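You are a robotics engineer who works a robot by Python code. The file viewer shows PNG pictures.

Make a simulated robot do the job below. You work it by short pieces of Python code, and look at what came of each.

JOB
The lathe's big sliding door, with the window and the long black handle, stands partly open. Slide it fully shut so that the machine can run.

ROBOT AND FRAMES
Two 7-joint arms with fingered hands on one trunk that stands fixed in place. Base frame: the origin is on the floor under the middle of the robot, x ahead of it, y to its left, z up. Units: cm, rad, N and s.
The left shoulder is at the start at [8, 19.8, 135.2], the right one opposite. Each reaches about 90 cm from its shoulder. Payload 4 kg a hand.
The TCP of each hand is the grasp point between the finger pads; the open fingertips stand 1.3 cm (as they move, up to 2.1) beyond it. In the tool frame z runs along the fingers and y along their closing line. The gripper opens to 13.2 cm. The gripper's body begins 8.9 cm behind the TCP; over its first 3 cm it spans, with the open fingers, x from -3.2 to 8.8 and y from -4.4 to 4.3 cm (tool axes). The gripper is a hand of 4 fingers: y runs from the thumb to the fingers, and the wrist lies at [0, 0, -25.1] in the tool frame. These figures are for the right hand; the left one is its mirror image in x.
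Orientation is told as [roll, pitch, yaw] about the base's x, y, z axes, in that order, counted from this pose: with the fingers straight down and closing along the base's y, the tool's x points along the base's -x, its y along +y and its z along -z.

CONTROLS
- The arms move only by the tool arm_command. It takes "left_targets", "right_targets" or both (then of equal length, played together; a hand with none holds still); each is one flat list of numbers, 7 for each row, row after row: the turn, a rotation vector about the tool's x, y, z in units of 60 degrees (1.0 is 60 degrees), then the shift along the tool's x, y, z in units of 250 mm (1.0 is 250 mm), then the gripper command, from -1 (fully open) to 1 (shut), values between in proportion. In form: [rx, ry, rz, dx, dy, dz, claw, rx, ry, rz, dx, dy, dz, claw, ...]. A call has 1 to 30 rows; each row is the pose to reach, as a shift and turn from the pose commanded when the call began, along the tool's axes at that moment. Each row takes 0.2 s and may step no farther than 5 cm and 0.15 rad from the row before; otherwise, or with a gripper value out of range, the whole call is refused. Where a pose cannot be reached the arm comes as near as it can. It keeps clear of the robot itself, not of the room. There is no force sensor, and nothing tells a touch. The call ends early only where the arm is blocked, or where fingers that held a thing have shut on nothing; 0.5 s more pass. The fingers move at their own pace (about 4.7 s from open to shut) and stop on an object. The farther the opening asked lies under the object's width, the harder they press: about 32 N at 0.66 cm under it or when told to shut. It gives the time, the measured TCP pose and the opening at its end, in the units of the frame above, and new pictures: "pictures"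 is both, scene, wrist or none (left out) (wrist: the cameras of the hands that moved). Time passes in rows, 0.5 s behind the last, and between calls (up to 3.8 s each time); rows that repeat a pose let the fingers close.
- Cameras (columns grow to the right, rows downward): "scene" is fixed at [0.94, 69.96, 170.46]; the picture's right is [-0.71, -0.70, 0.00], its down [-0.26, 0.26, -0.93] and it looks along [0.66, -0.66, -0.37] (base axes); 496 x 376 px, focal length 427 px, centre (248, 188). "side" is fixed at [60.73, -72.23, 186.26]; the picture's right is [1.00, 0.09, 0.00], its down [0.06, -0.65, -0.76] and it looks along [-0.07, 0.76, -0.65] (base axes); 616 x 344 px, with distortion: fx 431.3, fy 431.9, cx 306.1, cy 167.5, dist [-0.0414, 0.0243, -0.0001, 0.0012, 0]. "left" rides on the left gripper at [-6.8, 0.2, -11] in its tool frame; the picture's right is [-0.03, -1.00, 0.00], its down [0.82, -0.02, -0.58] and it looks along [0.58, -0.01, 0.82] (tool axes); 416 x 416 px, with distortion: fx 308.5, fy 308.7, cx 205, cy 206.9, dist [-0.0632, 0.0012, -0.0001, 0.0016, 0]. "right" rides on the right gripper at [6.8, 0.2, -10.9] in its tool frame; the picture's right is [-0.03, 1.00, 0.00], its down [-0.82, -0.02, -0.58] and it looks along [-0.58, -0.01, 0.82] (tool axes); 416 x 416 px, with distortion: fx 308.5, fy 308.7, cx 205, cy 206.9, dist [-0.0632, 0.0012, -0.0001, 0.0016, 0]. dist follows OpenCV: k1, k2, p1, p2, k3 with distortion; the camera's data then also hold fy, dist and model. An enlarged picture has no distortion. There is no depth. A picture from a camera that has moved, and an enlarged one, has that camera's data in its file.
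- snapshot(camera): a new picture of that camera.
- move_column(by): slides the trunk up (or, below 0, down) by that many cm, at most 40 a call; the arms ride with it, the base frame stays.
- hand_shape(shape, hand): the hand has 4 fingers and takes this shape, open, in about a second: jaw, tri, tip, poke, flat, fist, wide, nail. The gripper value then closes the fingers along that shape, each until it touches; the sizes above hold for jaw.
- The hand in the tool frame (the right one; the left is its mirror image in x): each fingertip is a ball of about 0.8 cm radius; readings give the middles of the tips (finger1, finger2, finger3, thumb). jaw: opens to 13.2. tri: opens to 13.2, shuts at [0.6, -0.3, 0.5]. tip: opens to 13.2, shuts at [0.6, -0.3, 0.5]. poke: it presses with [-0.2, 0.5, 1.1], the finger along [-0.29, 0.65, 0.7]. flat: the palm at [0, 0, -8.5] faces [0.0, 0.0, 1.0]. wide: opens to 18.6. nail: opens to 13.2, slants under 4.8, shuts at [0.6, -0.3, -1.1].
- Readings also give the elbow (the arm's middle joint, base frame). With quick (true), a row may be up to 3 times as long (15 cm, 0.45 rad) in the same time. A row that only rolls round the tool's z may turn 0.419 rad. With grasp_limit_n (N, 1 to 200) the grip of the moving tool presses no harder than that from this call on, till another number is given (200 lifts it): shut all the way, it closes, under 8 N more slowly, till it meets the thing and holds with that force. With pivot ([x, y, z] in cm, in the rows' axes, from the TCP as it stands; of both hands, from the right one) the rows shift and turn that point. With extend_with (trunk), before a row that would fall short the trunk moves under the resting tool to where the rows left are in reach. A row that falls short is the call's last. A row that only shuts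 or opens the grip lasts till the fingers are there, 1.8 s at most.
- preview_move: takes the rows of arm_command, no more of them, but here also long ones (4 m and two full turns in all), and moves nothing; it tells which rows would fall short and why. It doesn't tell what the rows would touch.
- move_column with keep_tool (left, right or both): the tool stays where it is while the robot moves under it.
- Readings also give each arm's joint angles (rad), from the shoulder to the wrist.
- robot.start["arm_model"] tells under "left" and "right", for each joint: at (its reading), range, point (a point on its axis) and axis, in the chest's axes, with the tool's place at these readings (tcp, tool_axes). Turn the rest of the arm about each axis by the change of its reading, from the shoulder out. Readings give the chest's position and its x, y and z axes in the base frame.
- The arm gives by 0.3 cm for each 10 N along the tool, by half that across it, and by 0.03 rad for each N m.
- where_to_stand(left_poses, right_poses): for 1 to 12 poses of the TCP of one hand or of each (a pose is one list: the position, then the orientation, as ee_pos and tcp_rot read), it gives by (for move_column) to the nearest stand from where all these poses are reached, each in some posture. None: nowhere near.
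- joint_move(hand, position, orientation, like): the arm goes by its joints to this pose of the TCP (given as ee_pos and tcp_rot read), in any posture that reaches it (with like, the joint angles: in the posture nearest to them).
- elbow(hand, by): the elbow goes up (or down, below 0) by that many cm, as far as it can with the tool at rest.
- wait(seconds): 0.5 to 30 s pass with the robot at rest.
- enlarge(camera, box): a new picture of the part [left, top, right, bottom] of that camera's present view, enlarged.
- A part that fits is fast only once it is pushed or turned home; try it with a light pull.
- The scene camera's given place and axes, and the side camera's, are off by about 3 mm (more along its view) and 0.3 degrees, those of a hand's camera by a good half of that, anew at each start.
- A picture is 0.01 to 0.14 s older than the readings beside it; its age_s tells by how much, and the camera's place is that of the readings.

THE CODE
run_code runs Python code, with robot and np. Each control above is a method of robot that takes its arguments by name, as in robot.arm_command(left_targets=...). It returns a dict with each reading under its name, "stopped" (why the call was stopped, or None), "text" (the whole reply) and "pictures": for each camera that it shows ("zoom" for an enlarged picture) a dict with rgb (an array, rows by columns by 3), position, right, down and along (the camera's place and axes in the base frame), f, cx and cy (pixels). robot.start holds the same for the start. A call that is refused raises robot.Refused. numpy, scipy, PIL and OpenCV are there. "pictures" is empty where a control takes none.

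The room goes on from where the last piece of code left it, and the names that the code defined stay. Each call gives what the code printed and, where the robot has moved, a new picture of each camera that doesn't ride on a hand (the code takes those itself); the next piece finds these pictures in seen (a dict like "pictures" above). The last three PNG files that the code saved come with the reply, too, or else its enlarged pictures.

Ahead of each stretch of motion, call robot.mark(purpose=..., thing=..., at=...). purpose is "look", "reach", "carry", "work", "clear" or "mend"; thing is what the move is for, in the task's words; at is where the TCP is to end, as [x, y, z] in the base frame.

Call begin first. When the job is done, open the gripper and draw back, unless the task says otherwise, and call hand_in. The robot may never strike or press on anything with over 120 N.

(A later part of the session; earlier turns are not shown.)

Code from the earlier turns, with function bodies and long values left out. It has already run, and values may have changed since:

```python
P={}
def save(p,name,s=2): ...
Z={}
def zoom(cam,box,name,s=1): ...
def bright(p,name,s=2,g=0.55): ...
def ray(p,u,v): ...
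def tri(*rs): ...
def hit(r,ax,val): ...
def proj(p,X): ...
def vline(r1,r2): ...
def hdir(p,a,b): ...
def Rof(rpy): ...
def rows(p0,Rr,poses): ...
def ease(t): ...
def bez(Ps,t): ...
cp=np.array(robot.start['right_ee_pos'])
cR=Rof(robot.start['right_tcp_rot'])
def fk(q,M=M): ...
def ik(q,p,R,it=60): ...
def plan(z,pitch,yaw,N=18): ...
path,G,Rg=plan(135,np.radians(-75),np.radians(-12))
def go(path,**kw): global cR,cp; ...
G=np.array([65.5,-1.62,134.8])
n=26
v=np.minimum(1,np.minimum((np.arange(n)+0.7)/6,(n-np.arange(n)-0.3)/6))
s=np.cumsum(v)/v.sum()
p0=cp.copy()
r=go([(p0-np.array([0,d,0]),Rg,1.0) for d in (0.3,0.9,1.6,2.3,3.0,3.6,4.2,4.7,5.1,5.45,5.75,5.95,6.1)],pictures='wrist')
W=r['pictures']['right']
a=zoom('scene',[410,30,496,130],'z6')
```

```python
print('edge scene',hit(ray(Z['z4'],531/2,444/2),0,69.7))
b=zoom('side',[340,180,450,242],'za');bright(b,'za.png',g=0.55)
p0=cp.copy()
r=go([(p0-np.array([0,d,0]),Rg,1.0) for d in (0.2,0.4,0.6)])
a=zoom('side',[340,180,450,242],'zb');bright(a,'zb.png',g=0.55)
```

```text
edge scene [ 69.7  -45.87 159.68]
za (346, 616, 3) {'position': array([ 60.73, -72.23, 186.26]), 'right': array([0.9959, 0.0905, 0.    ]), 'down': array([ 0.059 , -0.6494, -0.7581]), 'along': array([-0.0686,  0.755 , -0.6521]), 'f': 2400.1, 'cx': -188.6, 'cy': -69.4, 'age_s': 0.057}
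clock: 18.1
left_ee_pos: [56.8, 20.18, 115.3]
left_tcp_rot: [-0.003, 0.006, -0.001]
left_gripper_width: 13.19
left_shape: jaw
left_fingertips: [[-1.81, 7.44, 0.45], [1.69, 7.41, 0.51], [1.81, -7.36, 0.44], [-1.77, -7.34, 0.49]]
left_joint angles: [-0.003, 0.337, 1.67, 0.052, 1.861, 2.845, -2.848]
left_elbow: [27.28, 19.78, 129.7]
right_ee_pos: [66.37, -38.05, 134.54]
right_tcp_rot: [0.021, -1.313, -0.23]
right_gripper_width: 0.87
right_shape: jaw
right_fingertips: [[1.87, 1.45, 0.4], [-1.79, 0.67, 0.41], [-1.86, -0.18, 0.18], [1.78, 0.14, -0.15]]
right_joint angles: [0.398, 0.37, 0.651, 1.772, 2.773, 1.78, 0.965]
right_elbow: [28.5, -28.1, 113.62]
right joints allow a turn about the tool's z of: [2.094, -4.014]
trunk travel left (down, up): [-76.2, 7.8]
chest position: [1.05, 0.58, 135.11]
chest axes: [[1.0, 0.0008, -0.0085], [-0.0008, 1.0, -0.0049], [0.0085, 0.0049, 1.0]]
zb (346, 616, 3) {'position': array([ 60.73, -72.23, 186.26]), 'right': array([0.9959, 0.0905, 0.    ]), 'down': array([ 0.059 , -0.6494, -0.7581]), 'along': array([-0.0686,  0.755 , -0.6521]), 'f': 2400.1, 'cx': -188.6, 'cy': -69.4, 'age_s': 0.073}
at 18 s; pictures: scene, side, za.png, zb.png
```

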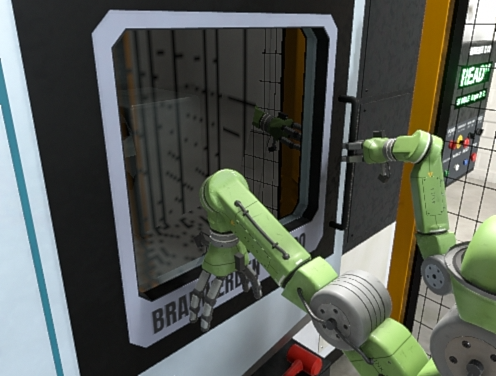

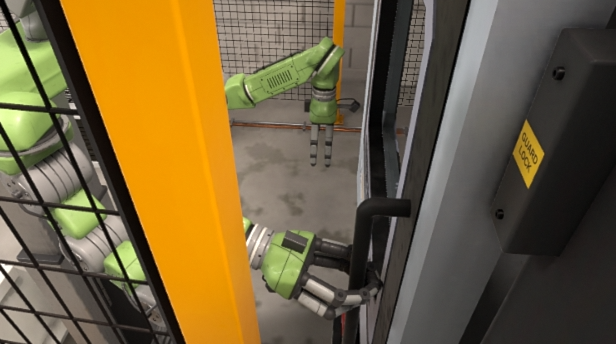

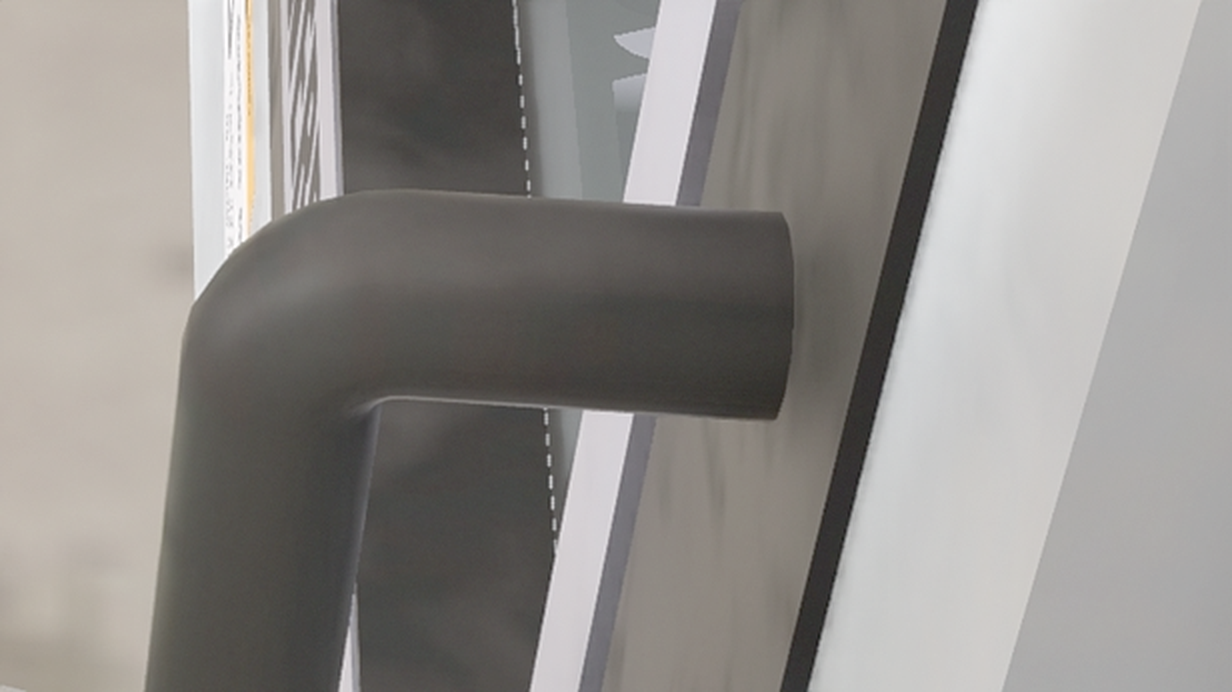

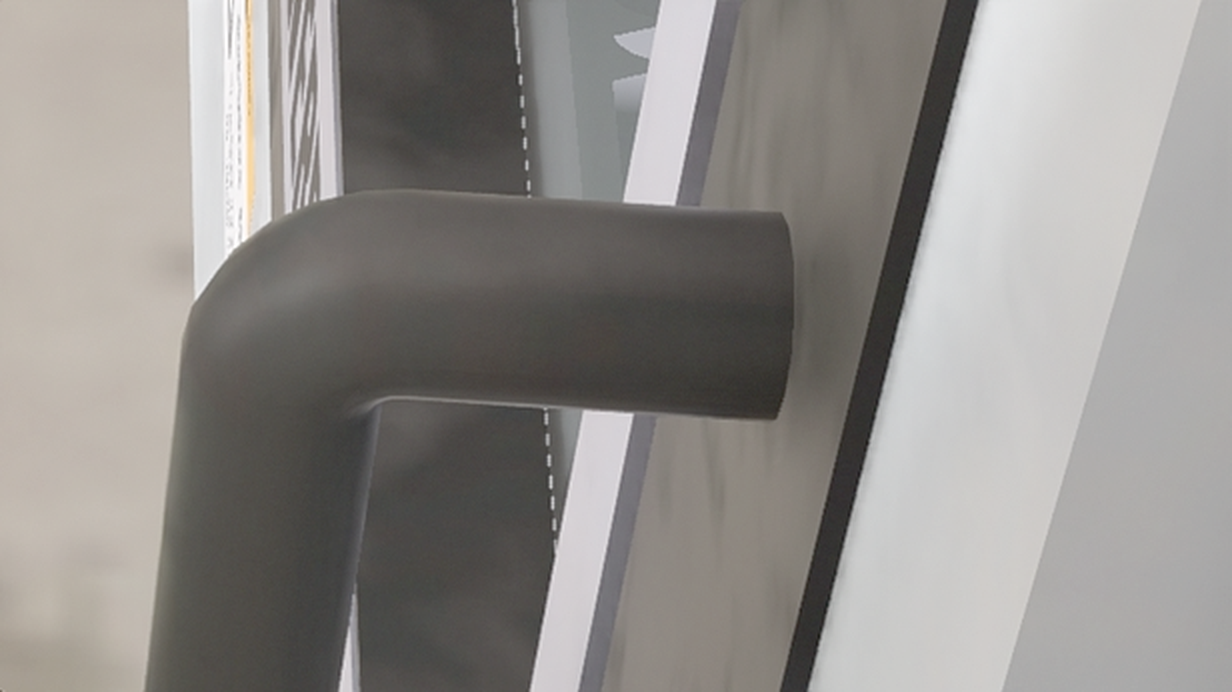

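```python
p0=cp.copy();p1=np.array([65.3,-37.1,134.8]);p2=np.array([52.,-32.5,135.5])
back=[(bez([p1,p1+(-7,1.5,0.3),p2],ease(i/10)),Rg,max(-1,-0.1-0.09*i)) for i in range(1,11)]
rel=[(p0+(p1-p0)*k,Rg,-0.1) for k in (0.15,0.3,0.42,0.54,0.65,0.76,0.86,0.95,1)]
pv=robot.preview_move(right_targets=rows(cp,cR,rel+back))['text'];print(pv)
if pv.startswith('every row'):
    robot.mark(purpose='clear',thing="the sliding door's handle",at=[float(x) for x in p2])
    r=go(rel)
    if r['right_gripper_width']>5 and not r['stopped']:
        r=go(back,pictures='wrist')
        W=r['pictures']['right'];bright(W,'w.png',g=0.7)
    a=zoom('side',[340,180,450,242],'zc');bright(a,'zc.png',g=0.55)
    a=zoom('scene',[330,30,496,200],'z6');bright(a,'z6.png',g=0.8)
```

```text
every row is in reach
right fingertips at the last pose, as now bent (base frame): [[51.9, -31.1, 133.8], [52.7, -32.1, 137.3], [52.3, -32.9, 137.4], [51.1, -32.3, 134.0]]
clock: 21.1
left_ee_pos: [56.63, 19.75, 115.38]
left_tcp_rot: [-0.001, 0.0, -0.001]
left_gripper_width: 13.19
left_shape: jaw
left_fingertips: [[-1.81, 7.44, 0.45], [1.69, 7.41, 0.51], [1.81, -7.36, 0.44], [-1.77, -7.34, 0.49]]
left_joint angles: [0.0, 0.349, 1.646, 0.059, 1.866, 2.84, -2.845]
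left_elbow: [27.7, 19.79, 129.7]
right_ee_pos: [64.92, -37.21, 134.92]
right_tcp_rot: [0.002, -1.311, -0.216]
right_gripper_width: 7.24
right_shape: jaw
right_fingertips: [[1.8, 4.53, 0.45], [-1.86, 4.45, 0.5], [-1.79, -4.34, 0.57], [1.82, -4.44, 0.45]]
right_joint angles: [0.36, 0.344, 0.677, 1.796, 2.712, 1.822, 0.951]
right_elbow: [28.55, -27.54, 113.67]
right joints allow a turn about the tool's z of: [2.094, -4.014]
trunk travel left (down, up): [-76.2, 7.8]
chest position: [0.33, 0.02, 135.33]
chest axes: [[1.0, 0.0, -0.0029], [0.0, 1.0, 0.0004], [0.0029, -0.0004, 1.0]]
clock: 23.7
left_ee_pos: [56.61, 19.76, 115.39]
left_tcp_rot: [-0.001, 0.0, -0.001]
left_gripper_width: 13.19
left_shape: jaw
left_fingertips: [[-1.81, 7.44, 0.45], [1.69, 7.41, 0.51], [1.81, -7.36, 0.44], [-1.77, -7.34, 0.49]]
left_joint angles: [0.0, 0.351, 1.642, 0.061, 1.868, 2.838, -2.845]
left_elbow: [27.35, 19.85, 129.52]
right_ee_pos: [51.65, -32.65, 135.62]
right_tcp_rot: [0.003, -1.311, -0.216]
right_gripper_width: 13.22
right_shape: jaw
right_fingertips: [[1.83, 7.42, 0.51], [-1.82, 7.46, 0.54], [-1.75, -7.42, 0.59], [1.87, -7.45, 0.65]]
right_joint angles: [0.375, 0.014, 0.956, 2.129, 2.501, 2.241, 0.763]
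right_elbow: [23.31, -25.79, 111.85]
right joints allow a turn about the tool's z of: [2.618, -3.84]
trunk travel left (down, up): [-76.2, 7.8]
chest position: [0.29, -0.07, 135.31]
chest axes: [[1.0, 0.0, -0.0024], [0.0, 1.0, 0.0004], [0.0024, -0.0004, 1.0]]
zc (346, 616, 3) {'position': array([ 60.73, -72.23, 186.26]), 'right': array([0.9959, 0.0905, 0.    ]), 'down': array([ 0.059 , -0.6494, -0.7581]), 'along': array([-0.0686,  0.755 , -0.6521]), 'f': 2400.1, 'cx': -188.6, 'cy': -69.4, 'age_s': 0.082}
z6 (376, 496, 3) {'position': array([  0.94,  69.96, 170.46]), 'right': array([-0.7098, -0.7044,  0.    ]), 'down': array([-0.2582,  0.2602, -0.9304]), 'along': array([ 0.6554, -0.6604, -0.3666]), 'f': 945.3, 'cx': -52.5, 'cy': 349.5, 'age_s': 0.09}
at 24 s; pictures: scene, side, w.png, zc.png, z6.png
```

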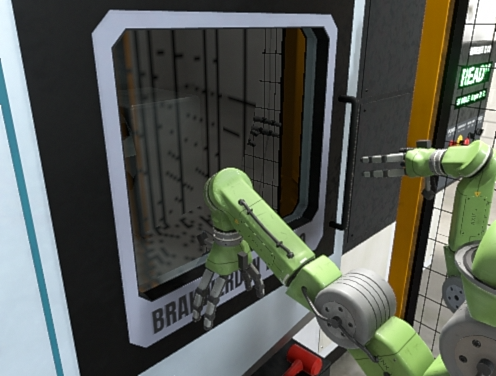

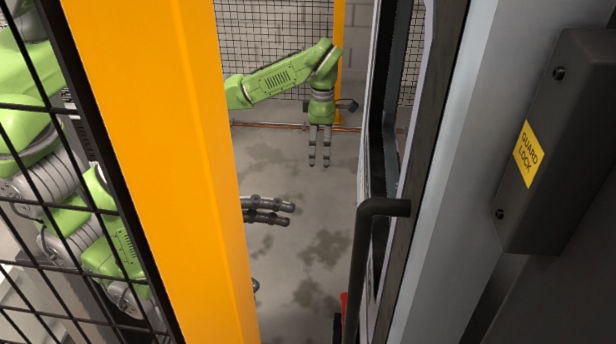

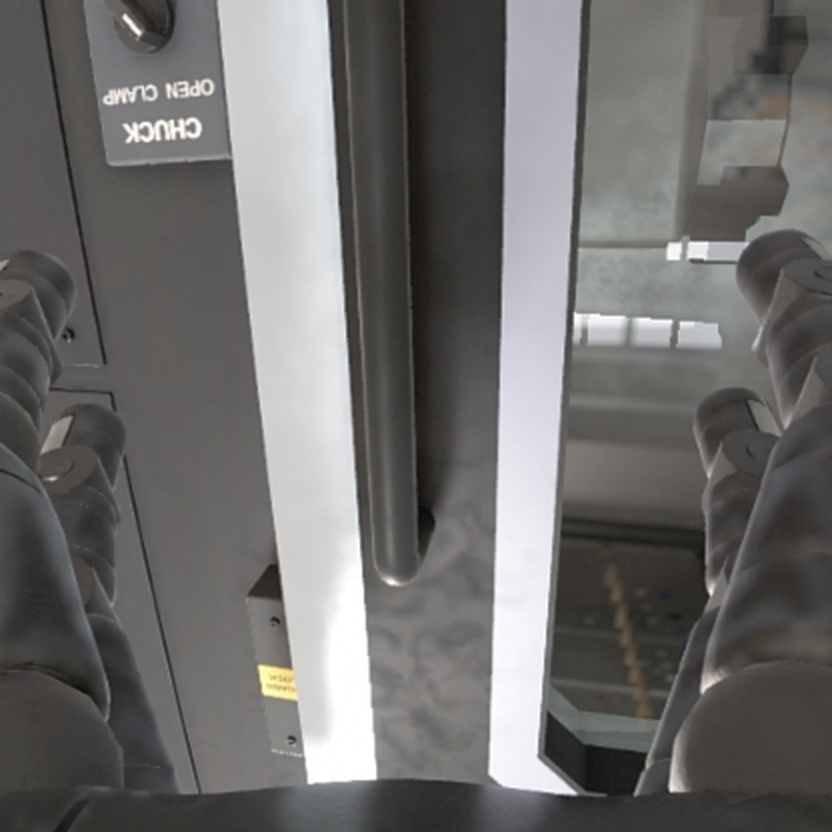

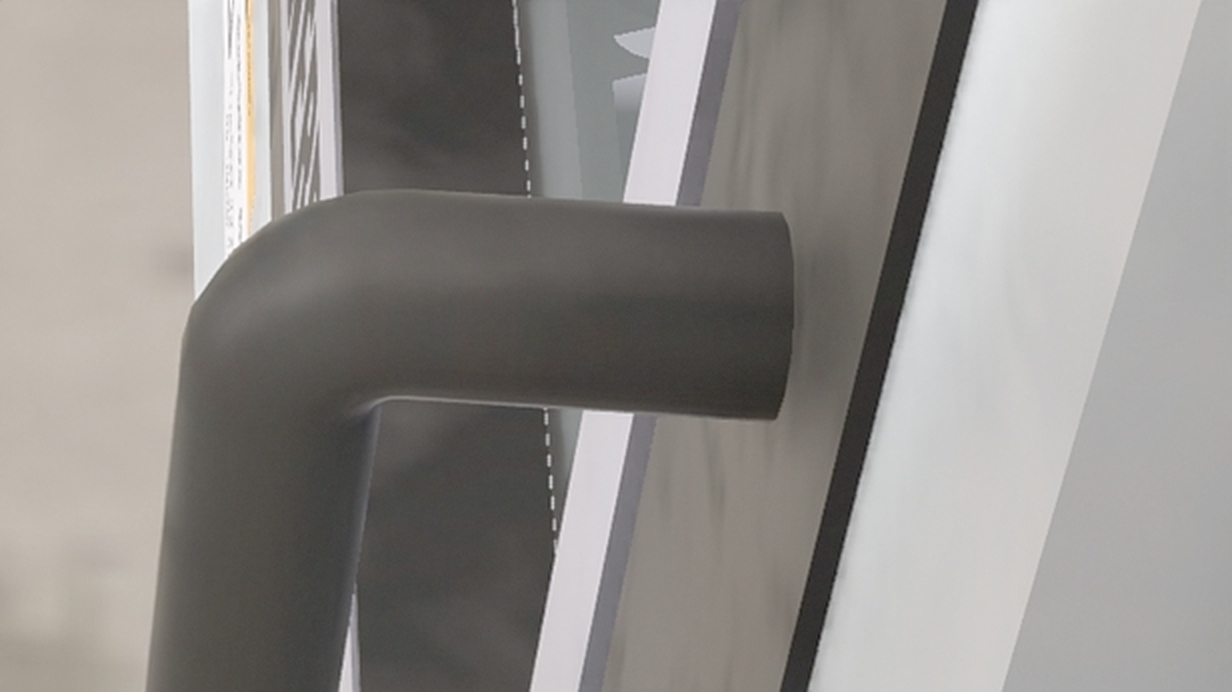

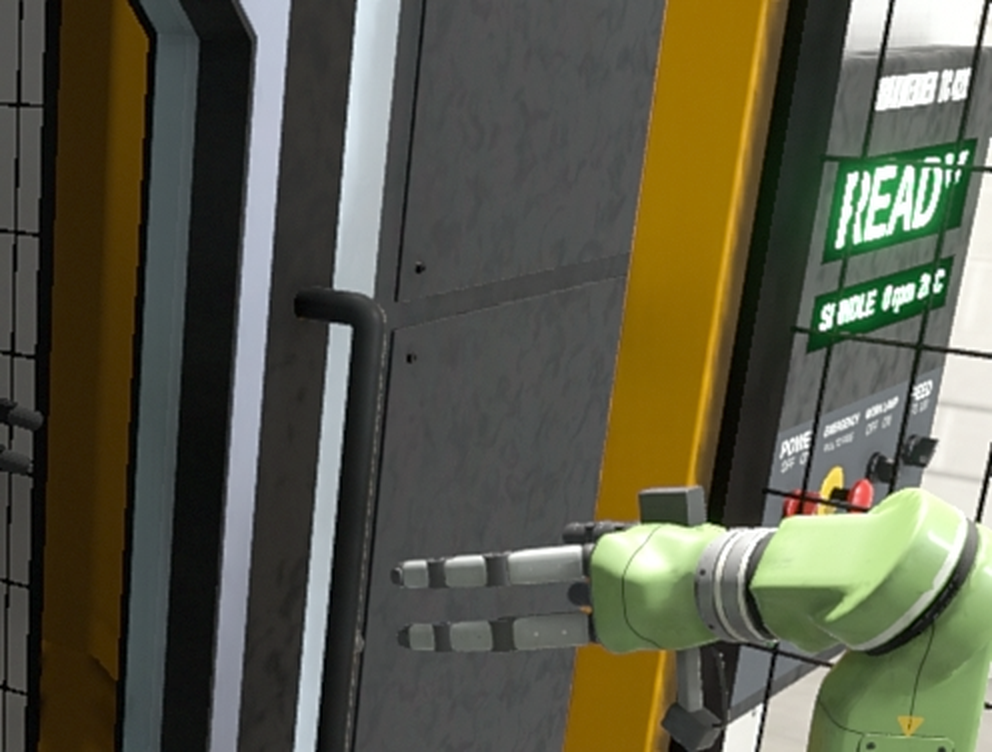

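Request:
hand_in()

```text
Handed in.
```

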